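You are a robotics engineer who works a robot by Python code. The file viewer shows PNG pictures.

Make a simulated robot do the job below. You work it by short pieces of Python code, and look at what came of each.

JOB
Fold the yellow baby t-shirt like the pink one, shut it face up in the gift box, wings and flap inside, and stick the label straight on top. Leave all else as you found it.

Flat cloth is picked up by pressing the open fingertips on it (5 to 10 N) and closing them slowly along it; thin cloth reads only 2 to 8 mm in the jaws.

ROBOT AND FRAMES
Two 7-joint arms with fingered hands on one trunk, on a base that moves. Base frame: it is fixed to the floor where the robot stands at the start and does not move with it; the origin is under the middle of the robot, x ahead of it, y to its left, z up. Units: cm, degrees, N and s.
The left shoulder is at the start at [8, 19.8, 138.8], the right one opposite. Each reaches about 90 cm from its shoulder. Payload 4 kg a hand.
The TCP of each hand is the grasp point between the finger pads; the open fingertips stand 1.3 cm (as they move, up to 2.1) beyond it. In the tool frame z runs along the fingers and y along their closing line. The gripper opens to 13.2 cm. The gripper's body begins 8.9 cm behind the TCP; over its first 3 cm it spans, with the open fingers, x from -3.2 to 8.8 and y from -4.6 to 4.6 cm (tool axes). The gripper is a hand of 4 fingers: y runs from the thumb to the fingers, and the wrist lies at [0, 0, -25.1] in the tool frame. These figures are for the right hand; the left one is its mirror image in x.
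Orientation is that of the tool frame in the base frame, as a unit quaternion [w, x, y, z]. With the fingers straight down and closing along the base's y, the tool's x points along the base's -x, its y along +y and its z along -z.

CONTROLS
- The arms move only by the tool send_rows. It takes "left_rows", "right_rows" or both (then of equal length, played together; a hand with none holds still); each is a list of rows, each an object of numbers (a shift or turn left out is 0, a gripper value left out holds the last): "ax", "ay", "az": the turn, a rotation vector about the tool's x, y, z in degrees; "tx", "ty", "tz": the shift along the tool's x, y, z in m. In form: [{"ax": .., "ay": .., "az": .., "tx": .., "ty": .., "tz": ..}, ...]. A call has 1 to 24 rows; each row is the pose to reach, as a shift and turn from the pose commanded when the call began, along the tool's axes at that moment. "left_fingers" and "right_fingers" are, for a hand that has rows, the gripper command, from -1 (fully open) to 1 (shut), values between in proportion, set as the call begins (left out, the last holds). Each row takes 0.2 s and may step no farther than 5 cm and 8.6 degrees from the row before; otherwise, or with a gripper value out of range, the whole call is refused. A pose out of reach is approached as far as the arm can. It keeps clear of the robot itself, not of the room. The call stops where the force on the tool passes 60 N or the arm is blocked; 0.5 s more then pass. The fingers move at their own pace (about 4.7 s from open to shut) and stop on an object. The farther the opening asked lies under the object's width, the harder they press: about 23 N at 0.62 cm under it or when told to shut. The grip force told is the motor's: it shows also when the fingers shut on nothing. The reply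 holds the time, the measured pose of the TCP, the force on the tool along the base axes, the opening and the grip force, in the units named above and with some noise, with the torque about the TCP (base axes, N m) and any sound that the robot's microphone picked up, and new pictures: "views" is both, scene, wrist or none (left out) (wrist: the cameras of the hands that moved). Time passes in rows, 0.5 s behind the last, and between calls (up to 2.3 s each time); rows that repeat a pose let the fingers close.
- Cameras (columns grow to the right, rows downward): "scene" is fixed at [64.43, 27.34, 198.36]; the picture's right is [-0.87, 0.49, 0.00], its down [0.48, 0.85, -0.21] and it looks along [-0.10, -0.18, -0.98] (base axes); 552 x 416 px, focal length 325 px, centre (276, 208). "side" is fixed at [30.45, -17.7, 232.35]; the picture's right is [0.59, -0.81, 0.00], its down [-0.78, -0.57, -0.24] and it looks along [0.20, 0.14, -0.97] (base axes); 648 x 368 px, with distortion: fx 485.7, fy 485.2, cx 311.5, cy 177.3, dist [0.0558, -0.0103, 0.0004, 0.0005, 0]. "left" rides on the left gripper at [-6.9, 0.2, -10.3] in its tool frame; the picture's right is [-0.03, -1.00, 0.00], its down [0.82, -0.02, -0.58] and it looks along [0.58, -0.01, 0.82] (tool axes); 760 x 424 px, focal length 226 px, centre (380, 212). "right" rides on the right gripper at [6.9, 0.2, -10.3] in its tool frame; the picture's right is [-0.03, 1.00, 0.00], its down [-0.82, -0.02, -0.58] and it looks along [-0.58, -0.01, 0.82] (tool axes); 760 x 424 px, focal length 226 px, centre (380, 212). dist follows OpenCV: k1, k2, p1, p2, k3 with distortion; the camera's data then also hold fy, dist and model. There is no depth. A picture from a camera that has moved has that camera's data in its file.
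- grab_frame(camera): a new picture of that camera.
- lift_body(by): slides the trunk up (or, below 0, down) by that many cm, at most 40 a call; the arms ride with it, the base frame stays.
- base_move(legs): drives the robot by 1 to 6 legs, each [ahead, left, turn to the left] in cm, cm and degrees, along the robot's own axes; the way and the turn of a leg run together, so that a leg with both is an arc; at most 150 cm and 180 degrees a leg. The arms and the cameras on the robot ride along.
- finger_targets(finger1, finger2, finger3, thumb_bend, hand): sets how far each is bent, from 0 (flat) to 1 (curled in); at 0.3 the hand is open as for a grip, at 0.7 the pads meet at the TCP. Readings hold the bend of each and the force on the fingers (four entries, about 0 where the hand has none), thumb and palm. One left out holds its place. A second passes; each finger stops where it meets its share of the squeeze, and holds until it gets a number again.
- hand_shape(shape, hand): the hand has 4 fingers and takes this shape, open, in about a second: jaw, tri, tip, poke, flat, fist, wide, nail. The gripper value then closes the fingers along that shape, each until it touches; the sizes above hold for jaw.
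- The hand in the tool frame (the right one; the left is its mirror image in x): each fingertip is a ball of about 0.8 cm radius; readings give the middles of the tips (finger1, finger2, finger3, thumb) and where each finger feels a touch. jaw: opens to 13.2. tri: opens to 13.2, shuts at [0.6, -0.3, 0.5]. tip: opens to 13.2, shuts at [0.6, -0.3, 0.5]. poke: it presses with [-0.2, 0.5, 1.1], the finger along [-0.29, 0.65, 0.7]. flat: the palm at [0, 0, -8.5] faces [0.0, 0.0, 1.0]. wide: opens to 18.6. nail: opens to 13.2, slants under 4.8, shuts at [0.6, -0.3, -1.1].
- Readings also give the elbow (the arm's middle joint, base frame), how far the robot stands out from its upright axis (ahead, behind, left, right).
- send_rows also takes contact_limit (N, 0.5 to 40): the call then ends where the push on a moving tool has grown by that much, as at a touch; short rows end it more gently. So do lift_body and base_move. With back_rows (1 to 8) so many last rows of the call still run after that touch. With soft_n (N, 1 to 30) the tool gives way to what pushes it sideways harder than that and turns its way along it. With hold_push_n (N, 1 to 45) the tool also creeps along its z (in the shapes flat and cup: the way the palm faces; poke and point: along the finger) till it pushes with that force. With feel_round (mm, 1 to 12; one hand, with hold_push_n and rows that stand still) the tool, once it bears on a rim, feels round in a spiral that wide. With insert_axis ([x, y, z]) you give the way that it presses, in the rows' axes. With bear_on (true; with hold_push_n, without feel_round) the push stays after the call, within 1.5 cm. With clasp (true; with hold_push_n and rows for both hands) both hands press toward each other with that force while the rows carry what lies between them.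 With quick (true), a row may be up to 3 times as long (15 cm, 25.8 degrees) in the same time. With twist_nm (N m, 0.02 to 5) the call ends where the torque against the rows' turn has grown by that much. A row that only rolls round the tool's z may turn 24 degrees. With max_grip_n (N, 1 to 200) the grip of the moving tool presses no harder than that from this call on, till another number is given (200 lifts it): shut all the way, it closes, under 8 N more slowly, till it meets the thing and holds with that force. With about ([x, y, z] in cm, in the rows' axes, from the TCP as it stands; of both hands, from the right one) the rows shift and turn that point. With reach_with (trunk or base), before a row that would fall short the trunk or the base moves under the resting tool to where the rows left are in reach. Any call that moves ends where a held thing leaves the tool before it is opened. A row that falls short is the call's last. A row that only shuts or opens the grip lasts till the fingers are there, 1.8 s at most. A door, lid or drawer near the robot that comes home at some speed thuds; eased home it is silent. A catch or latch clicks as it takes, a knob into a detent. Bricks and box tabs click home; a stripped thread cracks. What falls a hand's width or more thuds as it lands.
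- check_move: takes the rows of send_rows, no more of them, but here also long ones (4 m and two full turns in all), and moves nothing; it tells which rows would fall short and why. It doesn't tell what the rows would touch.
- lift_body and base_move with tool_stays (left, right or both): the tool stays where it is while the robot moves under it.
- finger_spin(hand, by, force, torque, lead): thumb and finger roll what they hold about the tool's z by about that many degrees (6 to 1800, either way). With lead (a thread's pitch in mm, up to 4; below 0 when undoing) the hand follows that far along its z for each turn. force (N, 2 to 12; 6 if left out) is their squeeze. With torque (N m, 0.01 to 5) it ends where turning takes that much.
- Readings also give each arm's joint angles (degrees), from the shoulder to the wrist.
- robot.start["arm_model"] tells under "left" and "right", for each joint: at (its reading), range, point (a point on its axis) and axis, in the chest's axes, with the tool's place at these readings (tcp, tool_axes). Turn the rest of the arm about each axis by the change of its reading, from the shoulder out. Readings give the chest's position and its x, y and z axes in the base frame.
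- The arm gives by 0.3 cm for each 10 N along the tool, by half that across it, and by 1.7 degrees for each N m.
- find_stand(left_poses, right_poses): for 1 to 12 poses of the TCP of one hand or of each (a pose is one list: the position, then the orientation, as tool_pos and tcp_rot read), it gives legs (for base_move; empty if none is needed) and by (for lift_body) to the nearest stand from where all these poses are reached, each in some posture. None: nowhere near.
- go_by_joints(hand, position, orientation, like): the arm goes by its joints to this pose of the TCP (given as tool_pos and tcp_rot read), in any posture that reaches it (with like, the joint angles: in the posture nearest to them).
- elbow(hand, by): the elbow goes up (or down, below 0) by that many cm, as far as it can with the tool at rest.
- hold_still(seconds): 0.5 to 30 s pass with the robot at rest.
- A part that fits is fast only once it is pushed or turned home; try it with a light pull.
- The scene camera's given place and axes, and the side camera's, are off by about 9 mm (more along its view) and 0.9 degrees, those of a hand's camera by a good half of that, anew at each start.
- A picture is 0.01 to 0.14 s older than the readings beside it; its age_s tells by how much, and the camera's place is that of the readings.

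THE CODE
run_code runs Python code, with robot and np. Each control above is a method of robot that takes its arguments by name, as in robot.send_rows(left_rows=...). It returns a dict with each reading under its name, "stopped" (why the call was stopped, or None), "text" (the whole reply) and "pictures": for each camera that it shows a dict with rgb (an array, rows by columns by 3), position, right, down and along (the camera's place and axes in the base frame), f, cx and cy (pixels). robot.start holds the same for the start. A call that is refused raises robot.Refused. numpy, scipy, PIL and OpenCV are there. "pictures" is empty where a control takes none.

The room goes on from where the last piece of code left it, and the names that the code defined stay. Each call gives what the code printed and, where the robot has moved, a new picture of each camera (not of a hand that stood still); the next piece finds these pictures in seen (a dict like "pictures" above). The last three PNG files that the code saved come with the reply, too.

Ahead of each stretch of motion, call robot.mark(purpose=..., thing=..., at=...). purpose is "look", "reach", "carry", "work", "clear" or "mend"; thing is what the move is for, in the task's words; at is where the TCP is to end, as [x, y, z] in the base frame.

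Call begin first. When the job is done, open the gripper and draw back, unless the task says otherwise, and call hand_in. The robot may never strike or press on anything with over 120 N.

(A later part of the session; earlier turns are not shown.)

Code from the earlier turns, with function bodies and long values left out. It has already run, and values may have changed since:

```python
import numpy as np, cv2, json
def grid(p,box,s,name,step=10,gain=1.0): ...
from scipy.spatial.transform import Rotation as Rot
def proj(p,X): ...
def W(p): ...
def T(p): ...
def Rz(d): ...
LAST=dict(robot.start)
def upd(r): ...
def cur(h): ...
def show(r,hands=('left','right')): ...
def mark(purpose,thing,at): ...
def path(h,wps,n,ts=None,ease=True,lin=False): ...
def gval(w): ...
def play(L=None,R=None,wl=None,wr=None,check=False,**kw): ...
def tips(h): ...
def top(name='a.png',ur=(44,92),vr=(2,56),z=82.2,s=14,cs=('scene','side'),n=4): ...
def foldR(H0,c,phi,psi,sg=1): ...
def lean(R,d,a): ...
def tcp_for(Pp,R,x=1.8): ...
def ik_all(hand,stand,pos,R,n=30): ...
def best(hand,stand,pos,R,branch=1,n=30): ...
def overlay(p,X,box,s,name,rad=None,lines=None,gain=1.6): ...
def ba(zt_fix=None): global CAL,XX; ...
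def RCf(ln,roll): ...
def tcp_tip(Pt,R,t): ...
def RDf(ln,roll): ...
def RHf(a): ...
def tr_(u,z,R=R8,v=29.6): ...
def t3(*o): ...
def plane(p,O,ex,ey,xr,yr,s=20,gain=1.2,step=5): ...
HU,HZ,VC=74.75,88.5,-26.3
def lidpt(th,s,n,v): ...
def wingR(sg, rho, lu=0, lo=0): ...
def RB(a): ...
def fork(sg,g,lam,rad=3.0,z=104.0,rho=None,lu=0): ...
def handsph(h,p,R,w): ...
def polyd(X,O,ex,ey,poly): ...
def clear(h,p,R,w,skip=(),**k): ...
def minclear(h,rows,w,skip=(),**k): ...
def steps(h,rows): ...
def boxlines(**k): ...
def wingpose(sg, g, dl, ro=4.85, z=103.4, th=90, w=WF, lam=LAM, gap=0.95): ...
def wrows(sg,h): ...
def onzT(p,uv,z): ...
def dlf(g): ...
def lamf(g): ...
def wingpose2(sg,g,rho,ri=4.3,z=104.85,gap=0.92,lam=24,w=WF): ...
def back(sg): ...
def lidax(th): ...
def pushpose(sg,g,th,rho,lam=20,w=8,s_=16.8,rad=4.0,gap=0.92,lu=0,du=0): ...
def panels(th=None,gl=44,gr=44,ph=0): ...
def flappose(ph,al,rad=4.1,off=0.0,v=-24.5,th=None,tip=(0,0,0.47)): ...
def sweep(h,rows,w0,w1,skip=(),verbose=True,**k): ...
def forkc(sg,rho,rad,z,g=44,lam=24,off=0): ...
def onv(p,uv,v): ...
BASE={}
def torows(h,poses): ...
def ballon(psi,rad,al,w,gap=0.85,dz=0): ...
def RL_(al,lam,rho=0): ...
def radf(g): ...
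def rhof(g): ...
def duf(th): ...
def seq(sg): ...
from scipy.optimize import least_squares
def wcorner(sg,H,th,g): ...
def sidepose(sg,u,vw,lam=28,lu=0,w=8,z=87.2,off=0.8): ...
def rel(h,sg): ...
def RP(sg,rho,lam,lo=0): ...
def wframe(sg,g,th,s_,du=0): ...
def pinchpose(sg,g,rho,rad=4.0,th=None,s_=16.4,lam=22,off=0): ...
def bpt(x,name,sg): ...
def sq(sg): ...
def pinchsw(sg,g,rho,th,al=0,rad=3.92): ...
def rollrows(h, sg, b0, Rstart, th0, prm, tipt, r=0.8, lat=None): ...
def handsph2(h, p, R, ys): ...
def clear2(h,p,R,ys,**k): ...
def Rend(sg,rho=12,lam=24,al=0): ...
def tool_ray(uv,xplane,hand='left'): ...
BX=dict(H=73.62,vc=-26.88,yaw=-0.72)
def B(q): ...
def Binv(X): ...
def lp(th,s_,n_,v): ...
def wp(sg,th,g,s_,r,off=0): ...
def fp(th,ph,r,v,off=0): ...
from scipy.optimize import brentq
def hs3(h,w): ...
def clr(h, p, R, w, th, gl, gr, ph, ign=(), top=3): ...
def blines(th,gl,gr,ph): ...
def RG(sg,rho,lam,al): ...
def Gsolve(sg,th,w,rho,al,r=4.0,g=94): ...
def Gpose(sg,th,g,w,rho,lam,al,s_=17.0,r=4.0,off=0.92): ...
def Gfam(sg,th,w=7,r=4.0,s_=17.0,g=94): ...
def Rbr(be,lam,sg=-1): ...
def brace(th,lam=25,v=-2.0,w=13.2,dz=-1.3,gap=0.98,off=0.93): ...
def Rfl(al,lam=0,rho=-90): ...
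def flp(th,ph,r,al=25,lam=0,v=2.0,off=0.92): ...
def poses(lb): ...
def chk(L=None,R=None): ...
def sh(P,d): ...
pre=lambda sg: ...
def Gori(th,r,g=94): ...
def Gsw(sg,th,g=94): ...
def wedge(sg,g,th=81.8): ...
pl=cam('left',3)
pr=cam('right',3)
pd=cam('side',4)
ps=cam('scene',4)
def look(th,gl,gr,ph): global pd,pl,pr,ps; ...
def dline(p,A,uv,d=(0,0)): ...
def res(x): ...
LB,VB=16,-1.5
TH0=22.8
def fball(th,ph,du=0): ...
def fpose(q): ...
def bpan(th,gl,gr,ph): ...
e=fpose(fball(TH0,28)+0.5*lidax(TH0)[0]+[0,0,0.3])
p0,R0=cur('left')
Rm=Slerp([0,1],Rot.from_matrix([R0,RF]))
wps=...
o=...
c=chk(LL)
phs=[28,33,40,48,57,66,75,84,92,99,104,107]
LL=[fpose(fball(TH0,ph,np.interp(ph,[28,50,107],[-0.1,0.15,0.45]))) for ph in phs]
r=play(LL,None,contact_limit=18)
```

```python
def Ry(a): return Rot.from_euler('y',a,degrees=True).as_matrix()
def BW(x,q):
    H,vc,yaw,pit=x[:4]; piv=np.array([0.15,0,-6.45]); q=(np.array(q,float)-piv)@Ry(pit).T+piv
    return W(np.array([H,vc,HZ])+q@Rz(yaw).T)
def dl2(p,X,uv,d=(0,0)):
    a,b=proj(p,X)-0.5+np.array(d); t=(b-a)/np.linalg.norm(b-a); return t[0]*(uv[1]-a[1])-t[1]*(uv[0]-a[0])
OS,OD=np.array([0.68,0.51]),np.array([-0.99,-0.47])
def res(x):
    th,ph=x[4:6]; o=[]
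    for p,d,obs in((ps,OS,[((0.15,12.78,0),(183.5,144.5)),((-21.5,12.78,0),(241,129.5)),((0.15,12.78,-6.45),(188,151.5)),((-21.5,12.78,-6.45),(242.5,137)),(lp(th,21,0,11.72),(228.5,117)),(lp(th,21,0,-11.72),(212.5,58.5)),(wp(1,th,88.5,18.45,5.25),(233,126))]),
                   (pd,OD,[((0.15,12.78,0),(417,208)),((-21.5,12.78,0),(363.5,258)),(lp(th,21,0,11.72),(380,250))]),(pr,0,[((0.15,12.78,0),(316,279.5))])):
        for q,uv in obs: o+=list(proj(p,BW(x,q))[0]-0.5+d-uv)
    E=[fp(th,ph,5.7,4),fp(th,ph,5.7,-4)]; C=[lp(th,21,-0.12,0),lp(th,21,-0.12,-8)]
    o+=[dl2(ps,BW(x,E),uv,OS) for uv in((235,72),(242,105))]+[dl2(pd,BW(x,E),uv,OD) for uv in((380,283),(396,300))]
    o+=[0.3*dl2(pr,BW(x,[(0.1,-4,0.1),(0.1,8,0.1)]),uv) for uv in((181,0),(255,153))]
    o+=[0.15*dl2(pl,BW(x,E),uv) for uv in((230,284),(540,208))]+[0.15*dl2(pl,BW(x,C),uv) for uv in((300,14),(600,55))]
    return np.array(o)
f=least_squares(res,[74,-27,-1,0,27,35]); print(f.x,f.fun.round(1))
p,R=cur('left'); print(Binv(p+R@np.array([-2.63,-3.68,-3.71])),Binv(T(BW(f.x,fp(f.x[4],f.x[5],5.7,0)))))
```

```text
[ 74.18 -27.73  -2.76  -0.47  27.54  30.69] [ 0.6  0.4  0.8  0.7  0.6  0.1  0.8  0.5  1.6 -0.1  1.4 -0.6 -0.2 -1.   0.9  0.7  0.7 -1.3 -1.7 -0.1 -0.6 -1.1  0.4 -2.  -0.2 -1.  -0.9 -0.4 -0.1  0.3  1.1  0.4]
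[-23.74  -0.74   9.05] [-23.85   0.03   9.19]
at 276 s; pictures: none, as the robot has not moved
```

```python
BX.update(H=74.2,vc=-27.6,yaw=-2.6); BASE.clear()
TH0=24.5; VF=0.6; RF=Rfl(22,26); TF=(-1.75,0.62,0.53)
b=brace(TH0,LB,-0.75,gap=0.95,dz=-1.5)
e=fpose(fp(TH0,30,5.1,VF,0.92+0.9)); p0,R0=cur('left')
wps=[(p0+[-2.3,0,-0.1],R0),(p0+[-4.6,0,3.6],None),(e[0]+[-2.0,0,0.2],RF),e]
LL=path('left',wps,14,ts=[0.22,0.55,0.82,1]); RR=[cur('right')]*3+path('right',[b],6)+[b]*5
print(steps('left',LL),cur('right')[0],b[0])
print([(clr('left',p,R,0.0,27.5,89,89,31,top=1)[0][0],clr('left',p,R,0.0,TH0,89,89,30,top=1)[0][0]) for p,R in LL])
def fold(ph,th=None,du=0): return fpose(fp(TH0 if th is None else th,ph,5.2-0.8*np.radians(ph-30),VF,0.9)+[du,0,0])
for ph in(30,50,70,90,106): print(ph,Binv(fold(ph)[0]+RF@TF),clr('left',*fold(ph),0.0,TH0,89,89,ph,(('flap','oFtip'),)))
print(chk(LL[1::2]+[fold(ph) for ph in(30,60,90,108)]+[fold(108,15)],RR[1::2]+[b]*4+[brace(13,LB,-0.75,gap=0.95,dz=-1.5)]).split('\n')[0])
```

```text
(np.float64(1.36), np.float64(1.2)) [ 69.38 -26.72  92.4 ] [ 69.41 -26.53  91.71]
[(0.25, -0.63), (0.85, -0.03), (1.47, 0.62), (2.08, 1.19), (2.56, 1.68), (2.82, 2.04), (2.9, 2.01), (2.54, 1.79), (2.06, 1.68), (1.62, 1.7), (1.15, 1.61), (0.59, 1.34), (0.05, 1.09), (-0.24, 0.89)]
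30 [-24.37   0.6    9.11] [(0.21, 'flap', 'oFd'), (4.29, 'lid', 'oFtip'), (8.63, 'wl', 'oFm')]
50 [-23.94   0.6    7.4 ] [(0.2, 'flap', 'oFd'), (3.98, 'lid', 'oFd'), (7.04, 'fw', 'oFtip')]
70 [-23.     0.6    6.03] [(0.17, 'flap', 'oFd'), (3.43, 'lid', 'oFm'), (5.45, 'fw', 'oFtip')]
90 [-21.74   0.6    5.11] [(0.1, 'flap', 'oFd'), (2.54, 'lid', 'oFm'), (4.32, 'fw', 'oFtip')]
106 [-20.61   0.6    4.75] [(0.04, 'flap', 'oFd'), (1.61, 'lid', 'oFm'), (3.46, 'fw', 'iFtip')]
every row is in reach
at 276 s; pictures: scene, side
```

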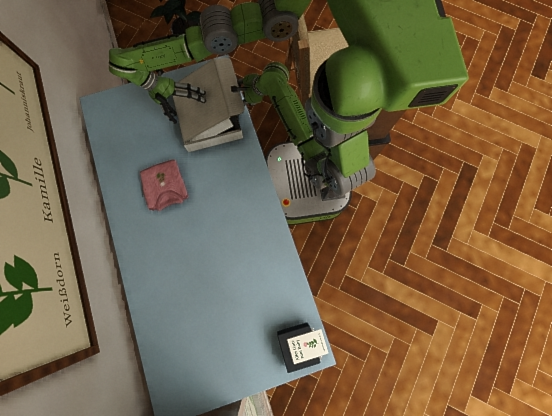

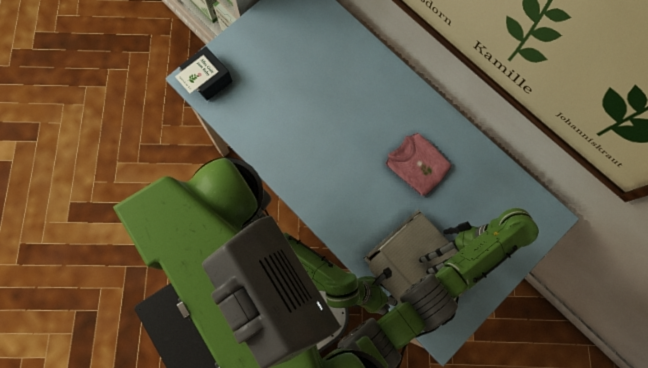

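```python
mark('mend','front flap of the gift box',e[0])
r=play(LL,RR); BASE['left']=LL[-1]; BASE['right']=RR[-1]
look(TH0,89,89,30); grid(ps,(160,45,260,160),8,'c.png',10,1.5)
```

```text
t 279.0 stopped None
left pos [ 48.05 -26.12  98.54] z [ 0.31 -0.45 -0.84] y [ 0.2   0.89 -0.41] F [-1.06 -0.9   2.8 ] w 0.05 gf 3.0 ff [0.0, 0.0, 0.0, 0.1, 0.1, 0.0] q [-69 -33  50 101 134 106 -55]
right pos [ 69.32 -26.6   91.6 ] z [-0.49  0.3  -0.82] y [-0.85  0.04  0.52] F [ 3.8  -0.23  2.9 ] w 13.18 gf 0.1 ff [2.0, 0.0, 0.1, 0.0, 0.0, 0.1] q [ -2  26  41  16 129 155 -64]
left [[-24.35, 0.55, 9.94], [-27.57, 0.6, 8.78], [-27.83, -0.48, 9.18], [-24.48, -0.51, 10.61]]
right [[-11.72, -0.8, 5.96], [-11.24, 2.7, 7.05], [1.32, 2.68, -0.84], [0.91, -0.91, -1.66]]
at 279 s; pictures: scene, right, left, side, a.png, b.png, c.png
```

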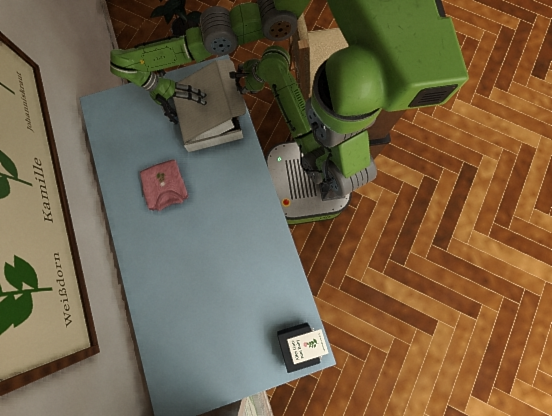

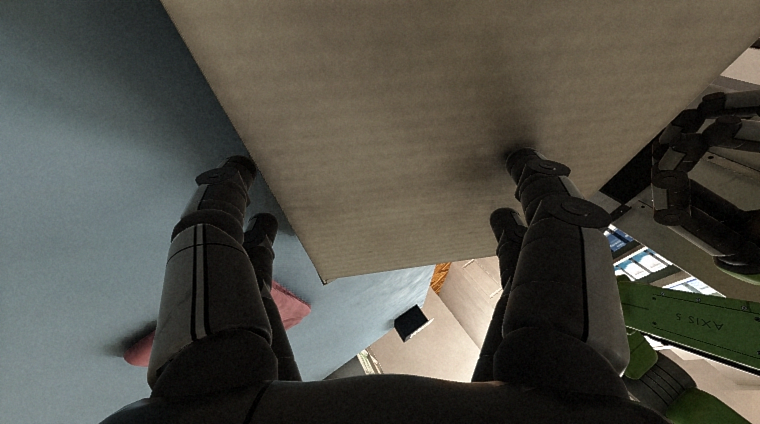

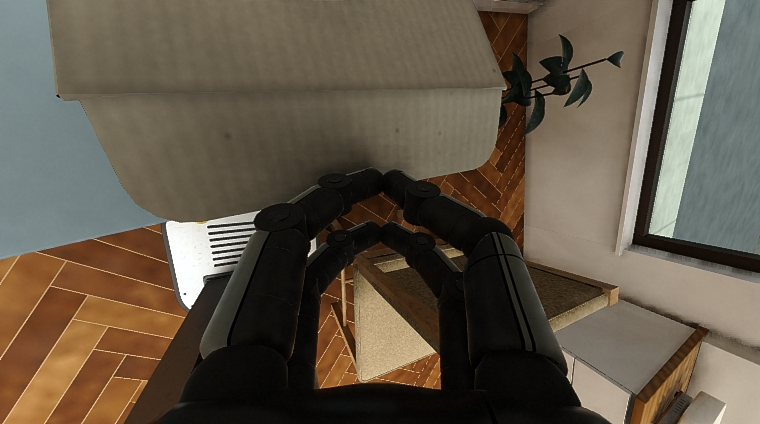

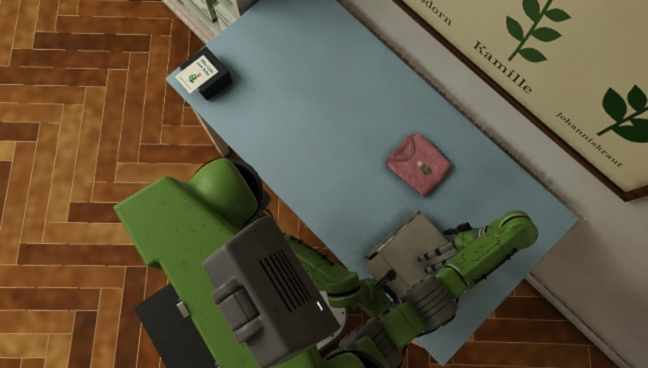

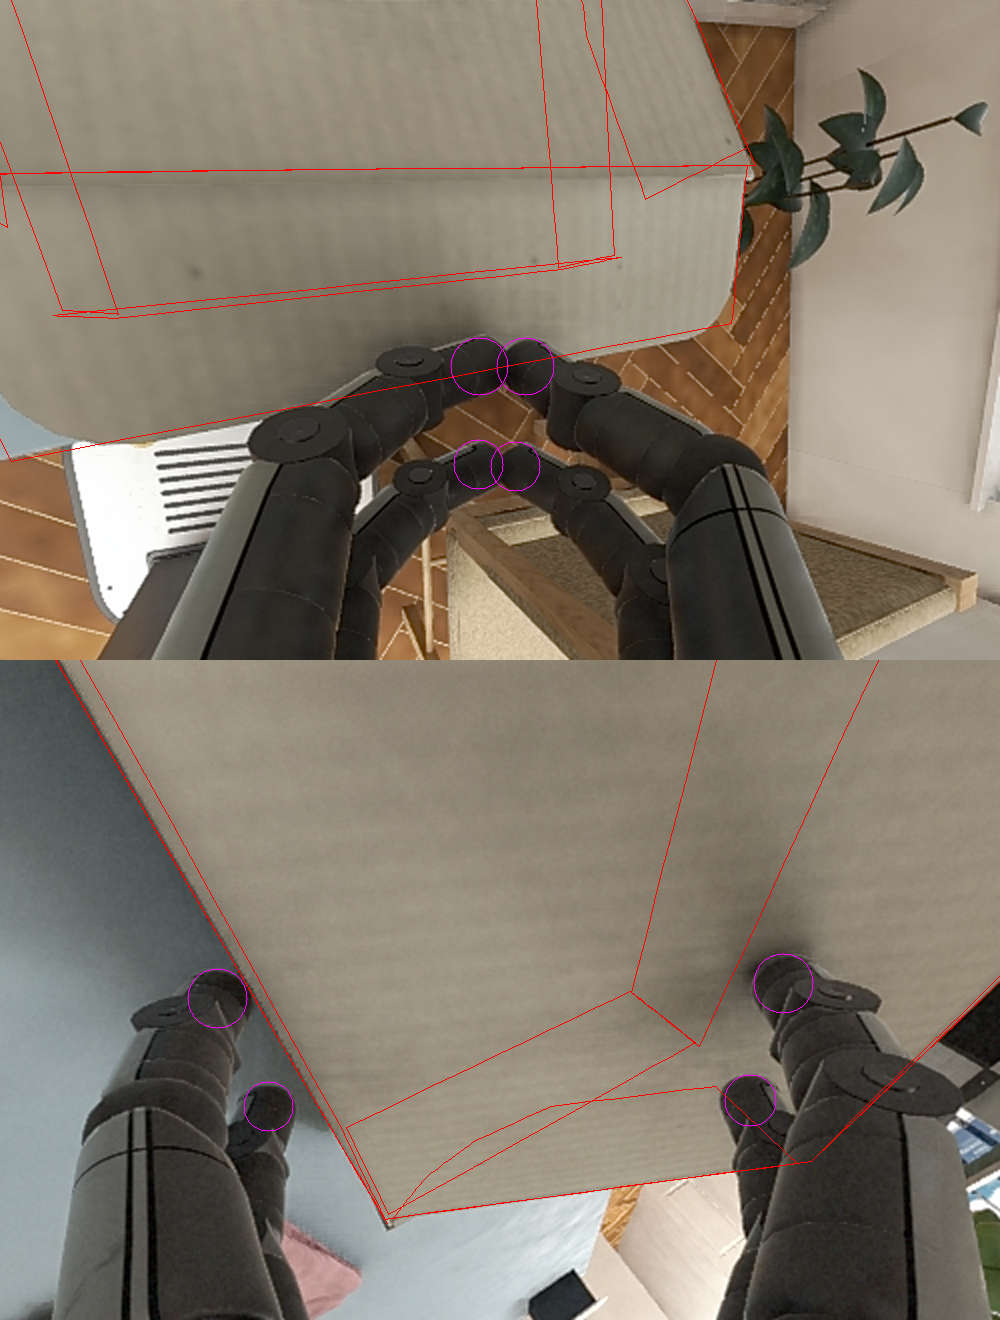

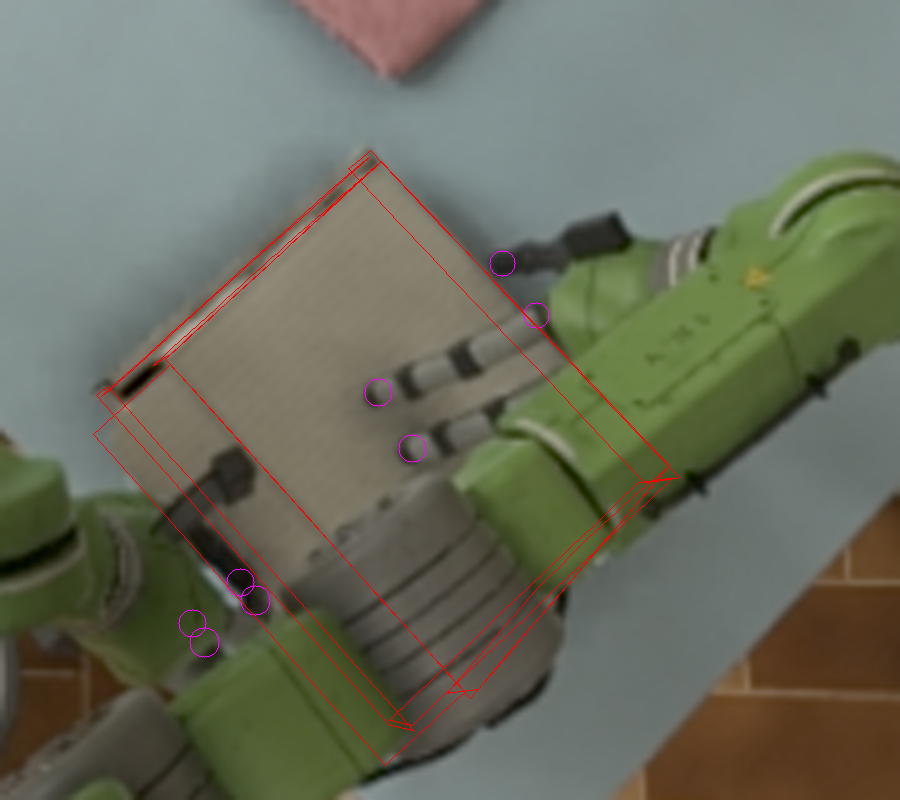

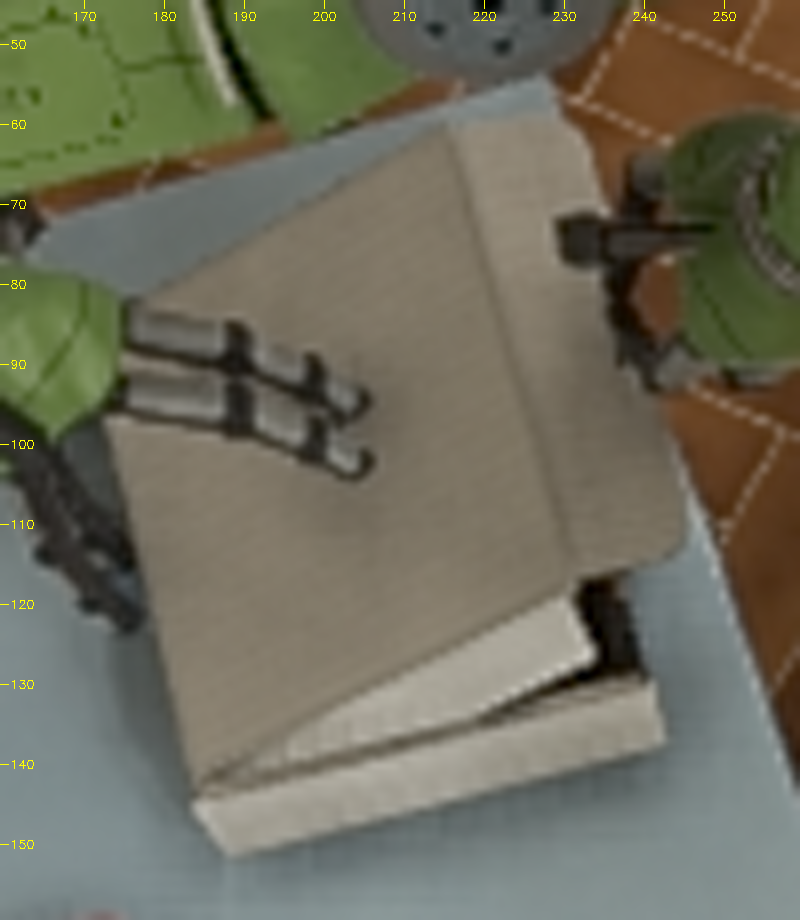

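```python
grid(pl,(40,70,280,240),5,'a.png',10,1.5); grid(pl,(380,70,530,200),7,'b.png',10,1.5); grid(pr,(150,0,760,300),2,'c.png',20,1.5)
```

```text
at 279 s; pictures: a.png, b.png, c.png
```

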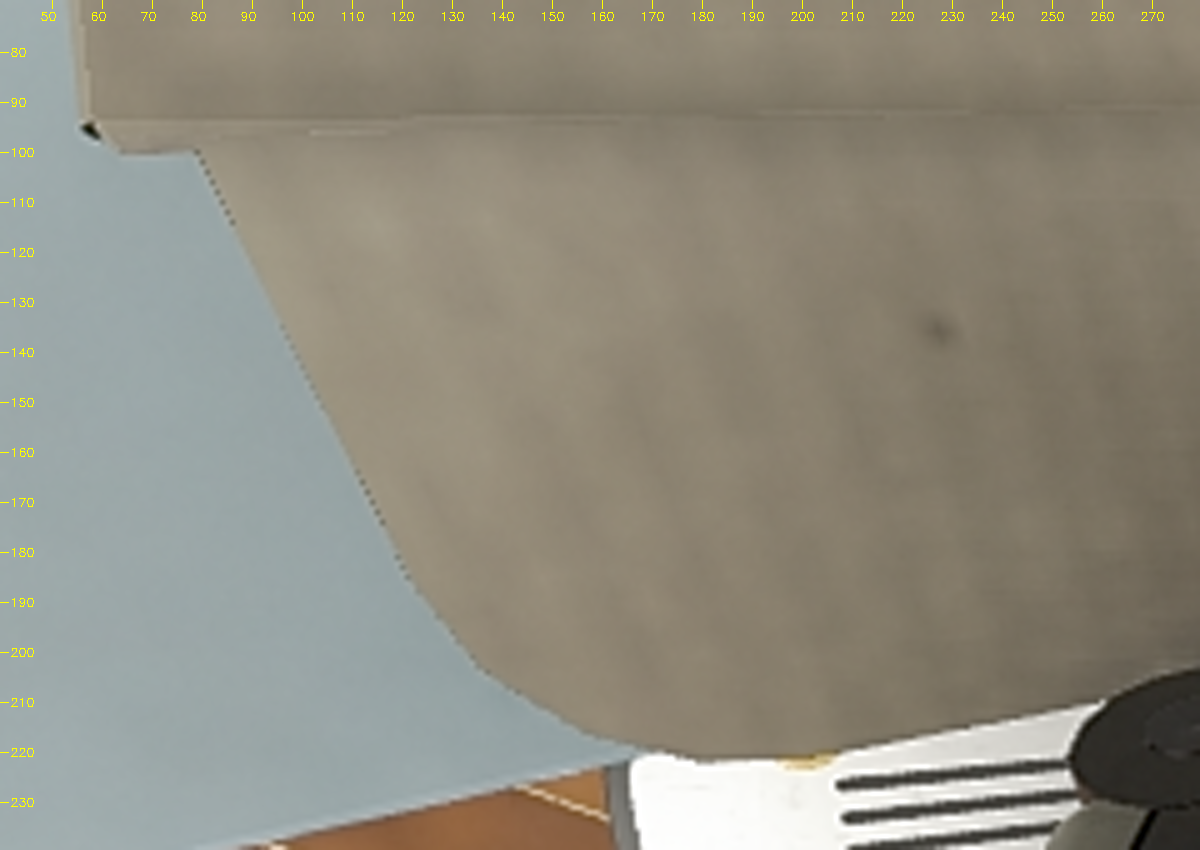

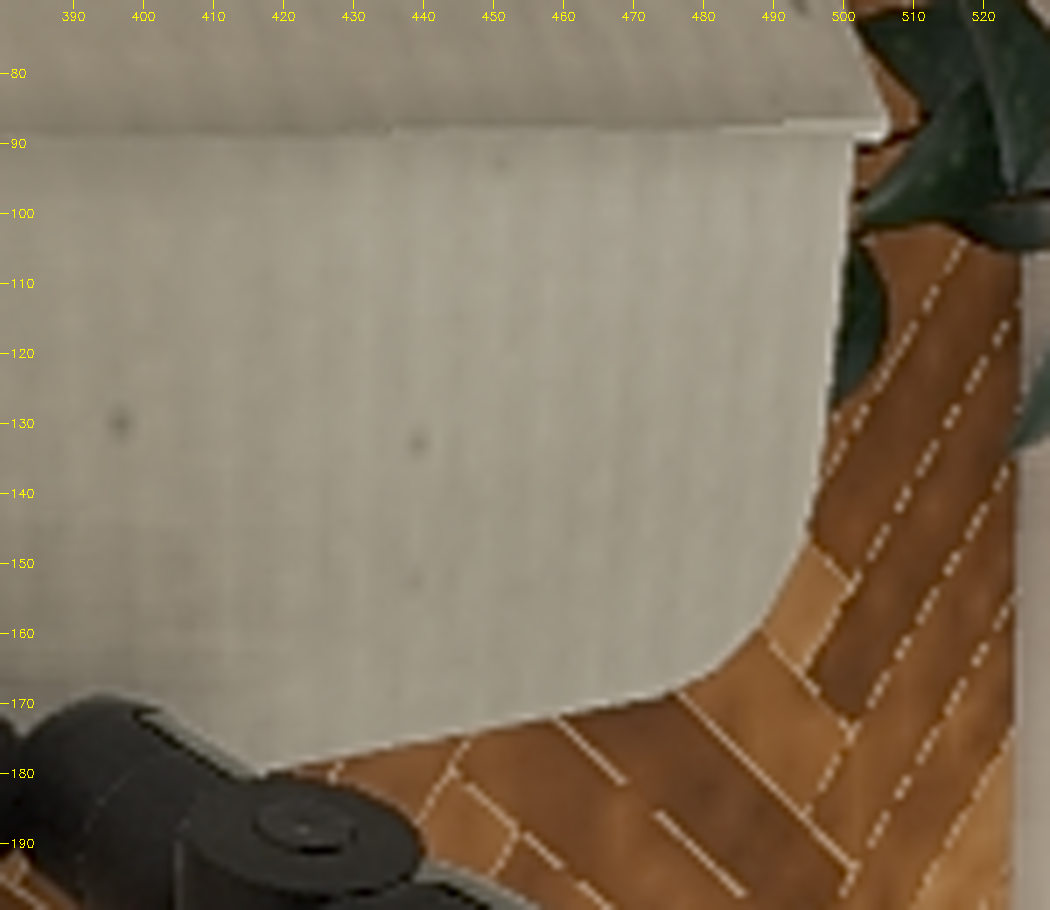

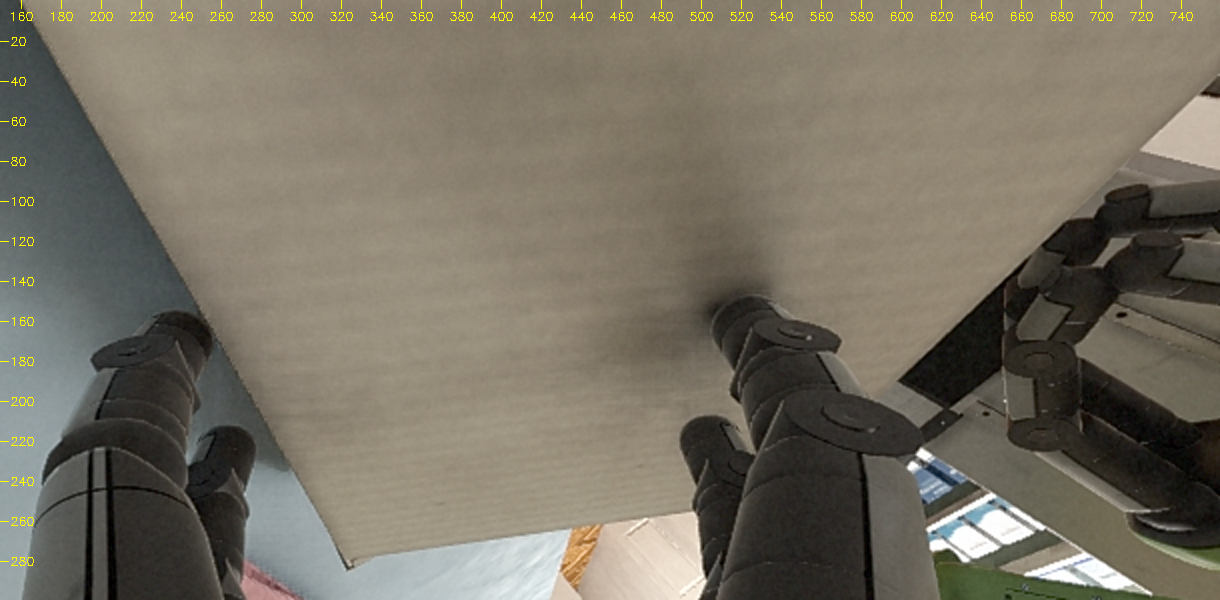

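```python
def res(x):
    th,ph,Lf,hw,Ll=x[3:8]; X=[x[0],x[1],x[2],0]; o=[]; s,n=lidax(th); F=np.radians(ph); d=np.cos(F)*s+np.sin(F)*n; no=np.sin(F)*s-np.cos(F)*n; ev=np.array([0,1.,0])
    C=Ll*s; Cf=C+0.12*no+0.1*d; E=C+Lf*d+0.12*no
    o+=list(proj(pl,BW(X,Cf+hw*ev))[0]-0.5-(78.5,99.5))+list(proj(pl,BW(X,Cf-hw*ev))[0]-0.5-(501.5,89.5))
    o+=[dl2(pl,BW(X,[Cf+sg*hw*ev,E+sg*hw*ev]),uv) for sg,uv in((1,(119,180)),(-1,(495.5,144)))]
    o+=[dl2(pl,BW(X,[E+4*ev,E-4*ev]),uv) for uv in((210,219.5),(258,209.7),(425,178.3),(465,171))]
    o+=[0.6*dl2(pr,BW(X,[(0.1,-4,0.1),(0.1,8,0.1)]),uv) for uv in((165,0),(246,149),(322,283))]
    o+=[0.6*dl2(pr,BW(X,[C-0.12*n+4*ev,C-0.12*n-4*ev]),uv) for uv in((758,36),(595,196))]
    o+=[0.6*dl2(pr,BW(X,[lp(th,5,-0.12,11.72),lp(th,15,-0.12,11.72)]),(440,263.5))]
    for q,uv in(((0.15,12.78,0),(183.5,144.5)),((-21.5,12.78,0),(241,129.5)),(C+11.72*ev,(231.5,117)),(C-11.72*ev,(214.5,60))): o+=list(proj(ps,BW(X,q))[0]-0.5+OS-uv)
    o+=[(hw-11.3)*10,(Ll-21.03)*10,(Lf-5.7)*5]
    return np.array(o)
f=least_squares(res,[74.2,-27.6,-2.6,23,30,5.7,11.3,21]); print(f.x,f.fun.round(1))
x=f.x; print('edge in T',T(BW([x[0],x[1],x[2],0],x[7]*lidax(x[3])[0]+fp(x[3],x[4],x[5],0.6,0.12)-21*lidax(x[3])[0])),'ball',tips('left')[0])
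```

```text
[ 74.   -27.82  -2.93  23.91  31.01   5.63  11.18  21.07] [-0.3 -0.6  0.6  0.6  0.2  0.1  0.1 -0.5  0.   0.4 -1.   1.   1.1 -0.2  1.6  1.   0.8  0.1  0.9  0.3  0.8  0.8  1.9 -0.8 -1.2  0.4 -0.4]
edge in T [ 49.21 -25.96  96.46] ball [ 49.9  -25.94  98.44]
at 279 s; pictures: none, as the robot has not moved
```

```python
BX.update(H=74.03,vc=-27.8,yaw=-2.9); FL=5.65; VF=0.55
m=np.array([-np.sin(np.radians(42)),0,np.cos(np.radians(42))])
def fb(ph):
    th=np.interp(ph,[30.5,70,107],[23.6,22.0,21.3]); du=np.interp(ph,[30.5,70,107],[0,0.25,0.5]); k=ph-th-42
    q=fp(th,ph,FL,VF,0.12)+0.8*m if k<0 else fp(th,ph,FL-0.8*np.radians(k)-0.25*k/44,VF,0.92)
    return q+[du,0,0]
phs=[30.5,35,41,48,56,65,74,83,92,99,104,107]
LL=[fpose(fb(30.5)+0.9*m+[0,0,0.3]),fpose(fb(30.5)+0.35*m)]+[fpose(fb(ph)) for ph in phs]
print(np.array([Binv(p+R@TF) for p,R in LL]).round(2).tolist()); print(steps('left',LL))
print([clr('left',*fpose(fb(ph)),0.0,22.5,89,89,ph,(('flap','oFtip'),),1)[0] for ph in(30.5,48,65,92)])
c=chk(LL); print(c.split('\n')[0])
if 'short' not in c:
    mark('work','front flap of the gift box',LL[-1][0])
    r=play(LL,None,contact_limit=13); show(r,['right']); print(LAST['left_touch'],LAST['right_touch'])
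    if r['stopped'] is None: BASE['left']=LL[-1]
    else: BASE.clear()
    look(21.3,89,89,107); grid(ps,(160,45,260,160),8,'c.png',10,1.5)
```

```text
[[-26.0, 0.55, 9.41], [-25.64, 0.55, 8.7], [-25.4, 0.55, 8.44], [-25.34, 0.55, 7.92], [-25.19, 0.55, 7.24], [-24.94, 0.55, 6.47], [-24.55, 0.55, 5.64], [-23.98, 0.55, 4.78], [-23.28, 0.55, 4.11], [-22.51, 0.55, 3.6], [-21.7, 0.55, 3.24], [-21.07, 0.55, 3.04], [-20.61, 0.55, 2.95], [-20.34, 0.55, 2.92]]
(np.float64(1.97), np.float64(0.52))
[(0.57, 'flap', 'oFd'), (0.28, 'flap', 'oFd'), (-0.03, 'flap', 'oFd'), (-0.33, 'flap', 'oFd')]
every row is in reach
t 284.2 stopped None
left pos [ 51.86 -26.38  91.46] z [ 0.31 -0.45 -0.84] y [ 0.2   0.89 -0.4 ] F [-1.59 -1.3   2.8 ] w 0.38 gf 10.4 ff [0.1, 2.3, 0.0, 0.0, 0.0, 0.0] q [-61 -29  40  96 145  90 -53]
t 284.2 stopped None
right pos [ 69.31 -26.57  91.57] z [-0.48  0.3  -0.82] y [-0.85  0.04  0.52] F [ 4.11 -0.28  0.  ] w 13.18 gf 0.0 ff [0.0, 0.1, 0.0, 0.0, 1.4, 0.0] q [ -2  26  42  16 129 155 -64]
[None, [1.62, 0.24, 1.08], None, None] [None, None, None, [1.9, -6.61, 0.98]]
left [[-20.24, 0.81, 2.84], [-23.59, 0.6, 1.7], [-23.8, -0.67, 2.1], [-20.53, -0.87, 3.63]]
right [[-11.59, -0.66, 6.01], [-11.12, 2.87, 6.99], [1.48, 2.93, -0.83], [0.8, -0.61, -1.7]]
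at 284 s; pictures: scene, left, side, a.png, b.png, c.png
```

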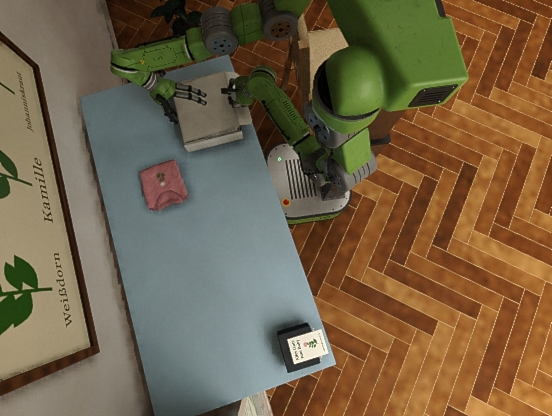

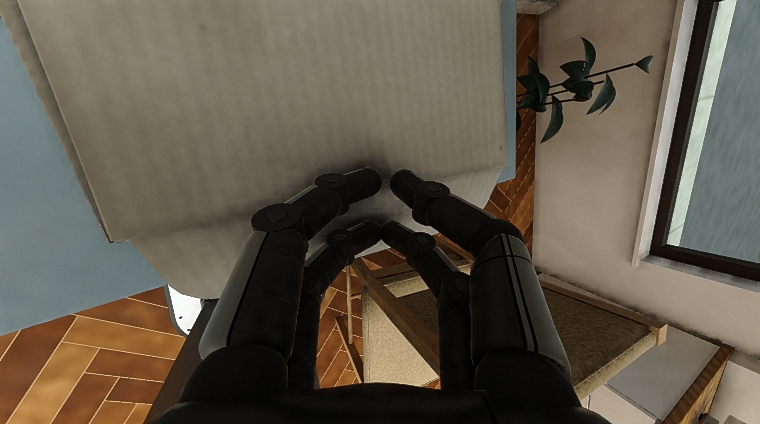

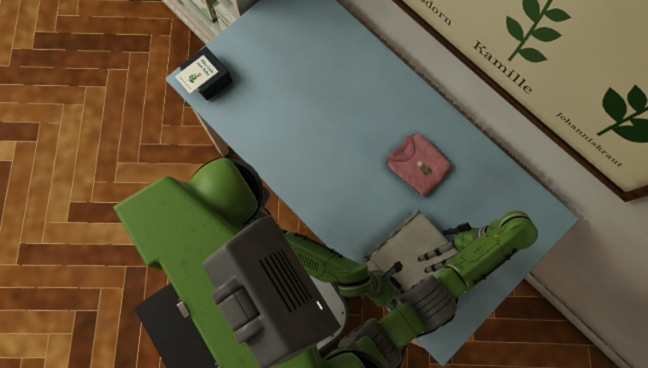

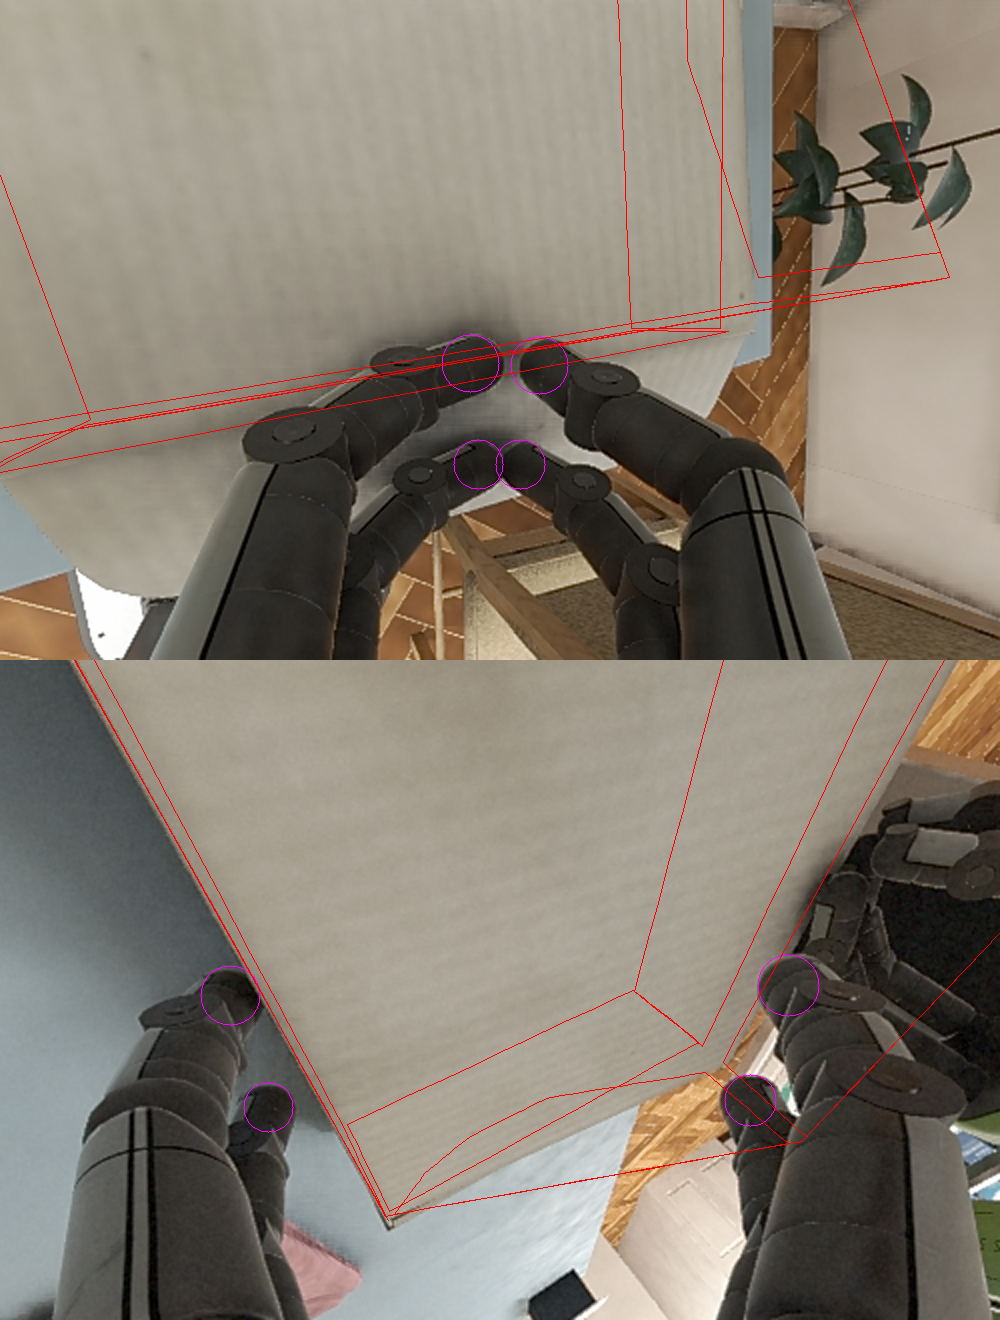

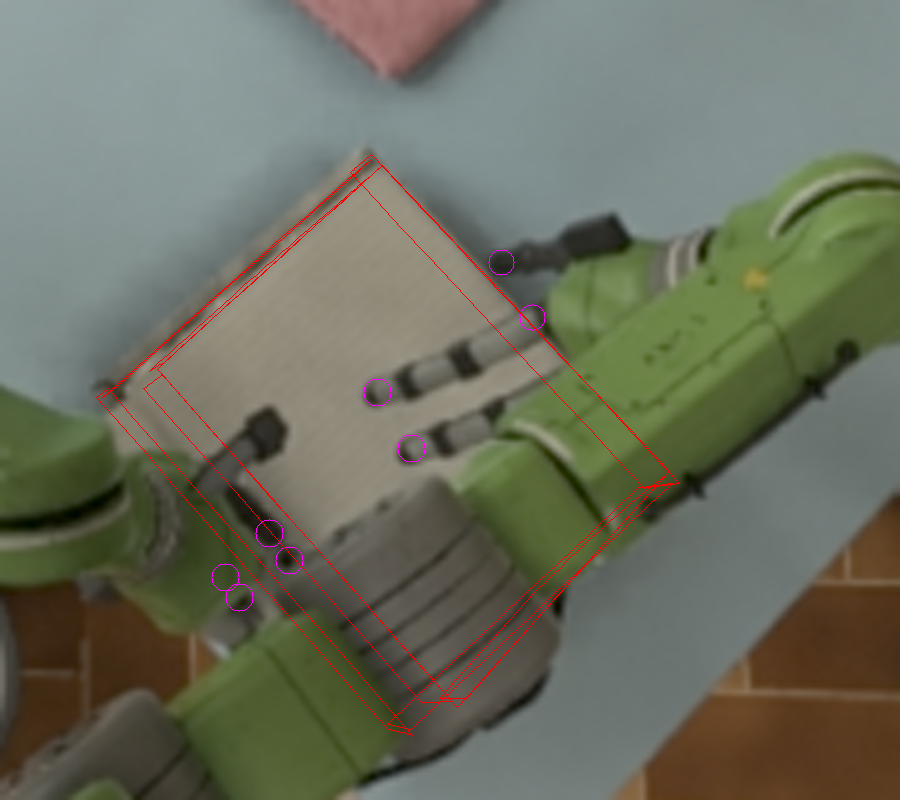

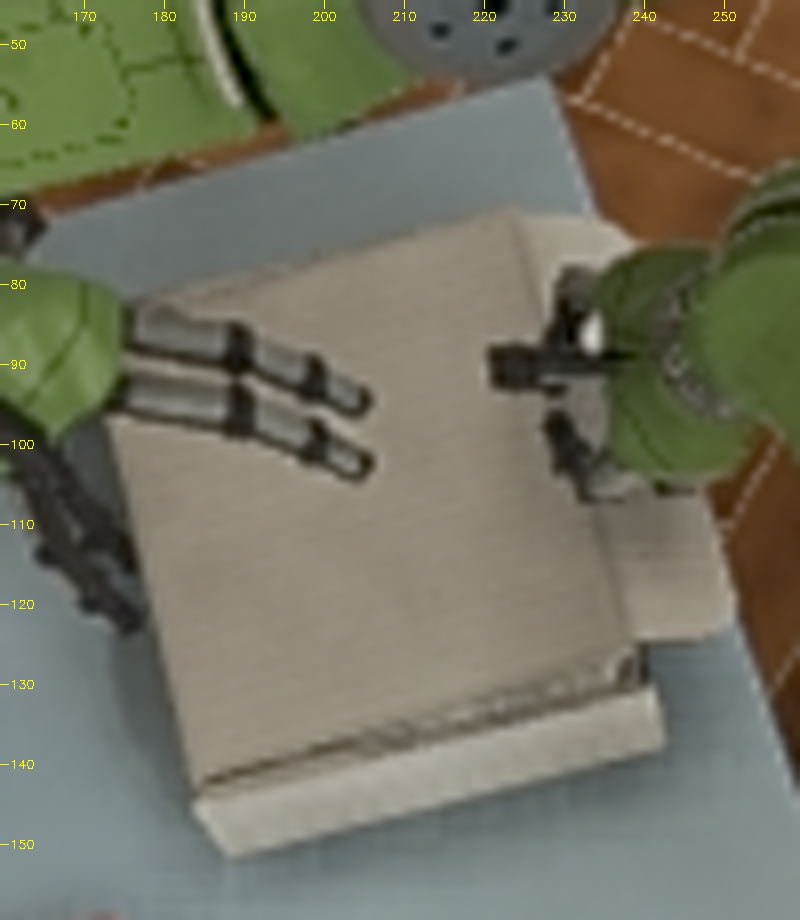

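```python
def linkdir(R): a=R@np.array([0,-np.sin(np.radians(47)),-np.cos(np.radians(47))]); return np.degrees(np.arctan2(a[0],a[2])),a
TT=np.array([-1.78,-0.66,0.5])
def tpose(q,R): return tcp_tip(B(q),R,TT),R
def ikphi(E):
    D=np.hypot(E[0],E[2]); ph=np.degrees(np.arccos((D*D-21.05**2-FL**2)/(2*21.05*FL))); a=np.degrees(np.arctan2(FL*np.sin(np.radians(ph)),21.05+FL*np.cos(np.radians(ph))))
    return np.degrees(np.arctan2(E[2],-E[0]))+a,ph
BASE.pop('right',None)
for lam,al in((26,0),(28,8),(28,14),(35,8),(35,14)):
    rho=brentq(lambda r_:linkdir(RG(1,r_,lam,al))[0]+2,-120,-30); R=Rz(BX['yaw'])@RG(1,rho,lam,al); print(lam,al,round(rho,1),linkdir(RG(1,rho,lam,al))[1])
    for E in((-26,0,0),(-24.3,0,1.5),(-22,0,2.4),(-20.2,0,2.5)):
        th,ph=ikphi(E); print('   ',round(th),round(ph),clr('left',*tpose(np.array(E)+[-0.9,-0.3,-1.0],R),-0.2,th,89,89,ph))
    print('   ',chk([tpose((-25,0,4.5),RF),tpose((-29,-0.3,3),R),tpose((-27,-0.3,-1),R),tpose((-24,-0.3,1),R),tpose((-21,-0.3,1.5),R)]).split('\n')[0])
```

```text
26 0 -92.6 [-0.03 -0.36  0.93]
    7 32 [(-0.38, 'flap', 'oFm'), (4.19, 'lid', 'cam'), (4.23, 'table', 'oFtip')]
    15 60 [(-0.39, 'flap', 'oFm'), (2.58, 'lid', 'cam'), (2.71, 'fw', 'oFd')]
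    21 86 [(-0.39, 'flap', 'oFm'), (0.88, 'fw', 'oFtip'), (1.87, 'lid', 'cam')]
    23 105 [(-0.39, 'flap', 'oFm'), (0.16, 'fw', 'oFtip'), (0.27, 'lid', 'oFp')]
    every row is in reach
28 8 -82.2 [-0.03 -0.32  0.95]
    7 32 [(0.02, 'flap', 'oRd'), (4.22, 'table', 'oFtip'), (4.55, 'lid', 'cam')]
    15 60 [(0.02, 'flap', 'oRd'), (2.73, 'lid', 'cam'), (3.02, 'fw', 'oRtip')]
    21 86 [(0.02, 'flap', 'oRd'), (0.99, 'fw', 'oFtip'), (1.45, 'lid', 'cam')]
    23 105 [(0.02, 'flap', 'oRd'), (0.08, 'fw', 'oFtip'), (0.98, 'lid', 'oRp')]
    every row is in reach
28 14 -74.3 [-0.03 -0.3   0.95]
    7 32 [(0.02, 'flap', 'oRd'), (4.22, 'table', 'oFtip'), (4.66, 'fw', 'oRtip')]
    15 60 [(0.02, 'flap', 'oRd'), (3.02, 'fw', 'oRtip'), (3.13, 'lid', 'cam')]
    21 86 [(0.02, 'flap', 'oRd'), (1.08, 'fw', 'oFtip'), (1.49, 'lid', 'cam')]
    23 105 [(0.02, 'flap', 'oRd'), (0.04, 'fw', 'oFtip'), (1.04, 'lid', 'cam')]
    every row is in reach
35 8 -82.0 [-0.03 -0.2   0.98]
    7 32 [(0.02, 'flap', 'oRd'), (3.72, 'lid', 'cam'), (4.08, 'table', 'oFtip')]
    15 60 [(0.02, 'flap', 'oRd'), (1.88, 'lid', 'cam'), (3.02, 'fw', 'oRtip')]
    21 86 [(0.02, 'flap', 'oRd'), (0.63, 'lid', 'cam'), (0.92, 'fw', 'oFtip')]
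    23 105 [(-0.06, 'fw', 'oFtip'), (0.02, 'flap', 'oRd'), (0.75, 'lid', 'cam')]
    left hand would fall short: row 5 (row 5: joint 3, 5 at its end (1 is at the shoulder); short by 1.1 cm and 1.0 degrees; another posture of the arm reaches the last pose; with reach_with the robot looks for a place from which the rows are in reach)
35 14 -73.8 [-0.03 -0.18  0.98]
    7 32 [(0.02, 'flap', 'oRd'), (4.08, 'table', 'oFtip'), (4.14, 'lid', 'cam')]
    15 60 [(0.02, 'flap', 'oRd'), (2.23, 'lid', 'cam'), (3.02, 'fw', 'oRtip')]
    21 86 [(0.02, 'flap', 'oRd'), (0.55, 'lid', 'cam'), (1.01, 'fw', 'oFtip')]
    23 105 [(-0.09, 'fw', 'oFtip'), (0.02, 'flap', 'oRd'), (0.24, 'lid', 'cam')]
    every row is in reach
at 284 s; pictures: scene, side
```

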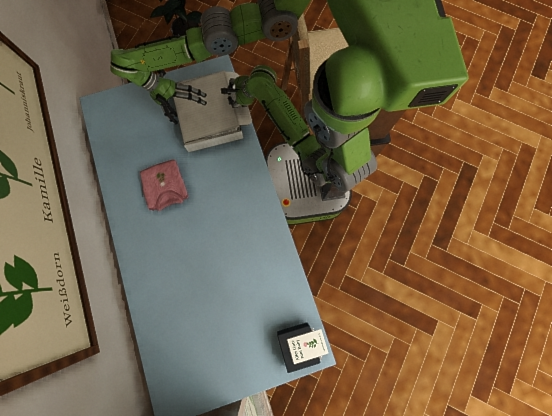

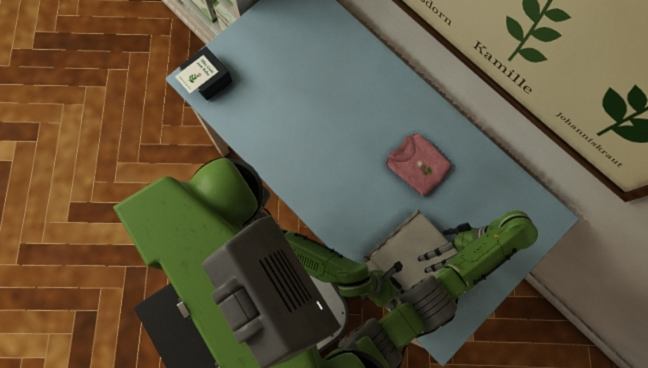

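```python
lam,al=26,12; rho=brentq(lambda r_:linkdir(RG(1,r_,lam,al))[0]+1,-120,-30); RU=Rz(BX['yaw'])@RG(1,rho,lam,al); print(rho)
p0,R0=cur('left'); e=tpose((-28.0,-0.3,2.2),RU)
LL=path('left',[(p0+[-2.6,0,0.9],R0),(e[0]+[1.6,0,0.9],RU),e],10,ts=[0.33,0.78,1])
print([clr('left',p,R,0.0,4.5,89,89,31,top=1)[0][0] for p,R in LL]); c=chk(LL); print(c.split('\n')[0])
if 'short' not in c:
    mark('mend','front flap of the gift box',e[0])
    r=play(LL,None); BASE['left']=LL[-1]; show(r,['right'])
    look(8,89,89,31); grid(ps,(160,45,260,160),8,'c.png',10,1.5); print(LAST['left_fingertips'])
```

```text
-75.7874182927709
[0.57, 0.94, 1.54, 2.02, 2.27, 2.35, 2.34, 2.31, 2.29, 2.36]
every row is in reach
t 286.7 stopped None
left pos [ 44.23 -26.16  90.67] z [ 0.16 -0.45 -0.88] y [-0.11  0.88 -0.46] F [ 0.69 -0.99  2.8 ] w 1.05 gf 12.5 ff [0.0, 0.0, 0.1, 0.1, 0.0, 0.0] q [-69 -30  39  99 147  96 -32]
t 286.7 stopped None
right pos [ 69.28 -26.58  91.58] z [-0.49  0.3  -0.82] y [-0.85  0.04  0.52] F [ 2.65 -0.03  0.5 ] w 13.18 gf 0.1 ff [0.1, 0.0, 0.1, 0.1, 0.0, 0.0] q [ -2  26  42  16 129 155 -64]
left [[-28.02, 0.7, 2.0], [-31.69, 0.18, 1.61], [-31.4, -0.9, 2.12], [-27.84, -0.52, 2.53]]
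right [[-11.61, -0.68, 6.04], [-11.14, 2.85, 7.01], [1.44, 2.92, -0.84], [0.87, -0.51, -1.64]]
[[-1.88, 0.29, 0.23], [1.83, 0.6, 0.14], [1.75, -0.63, 0.21], [-1.83, -1.05, 0.33]]
at 291 s; pictures: scene, left, side, a.png, b.png, c.png
```

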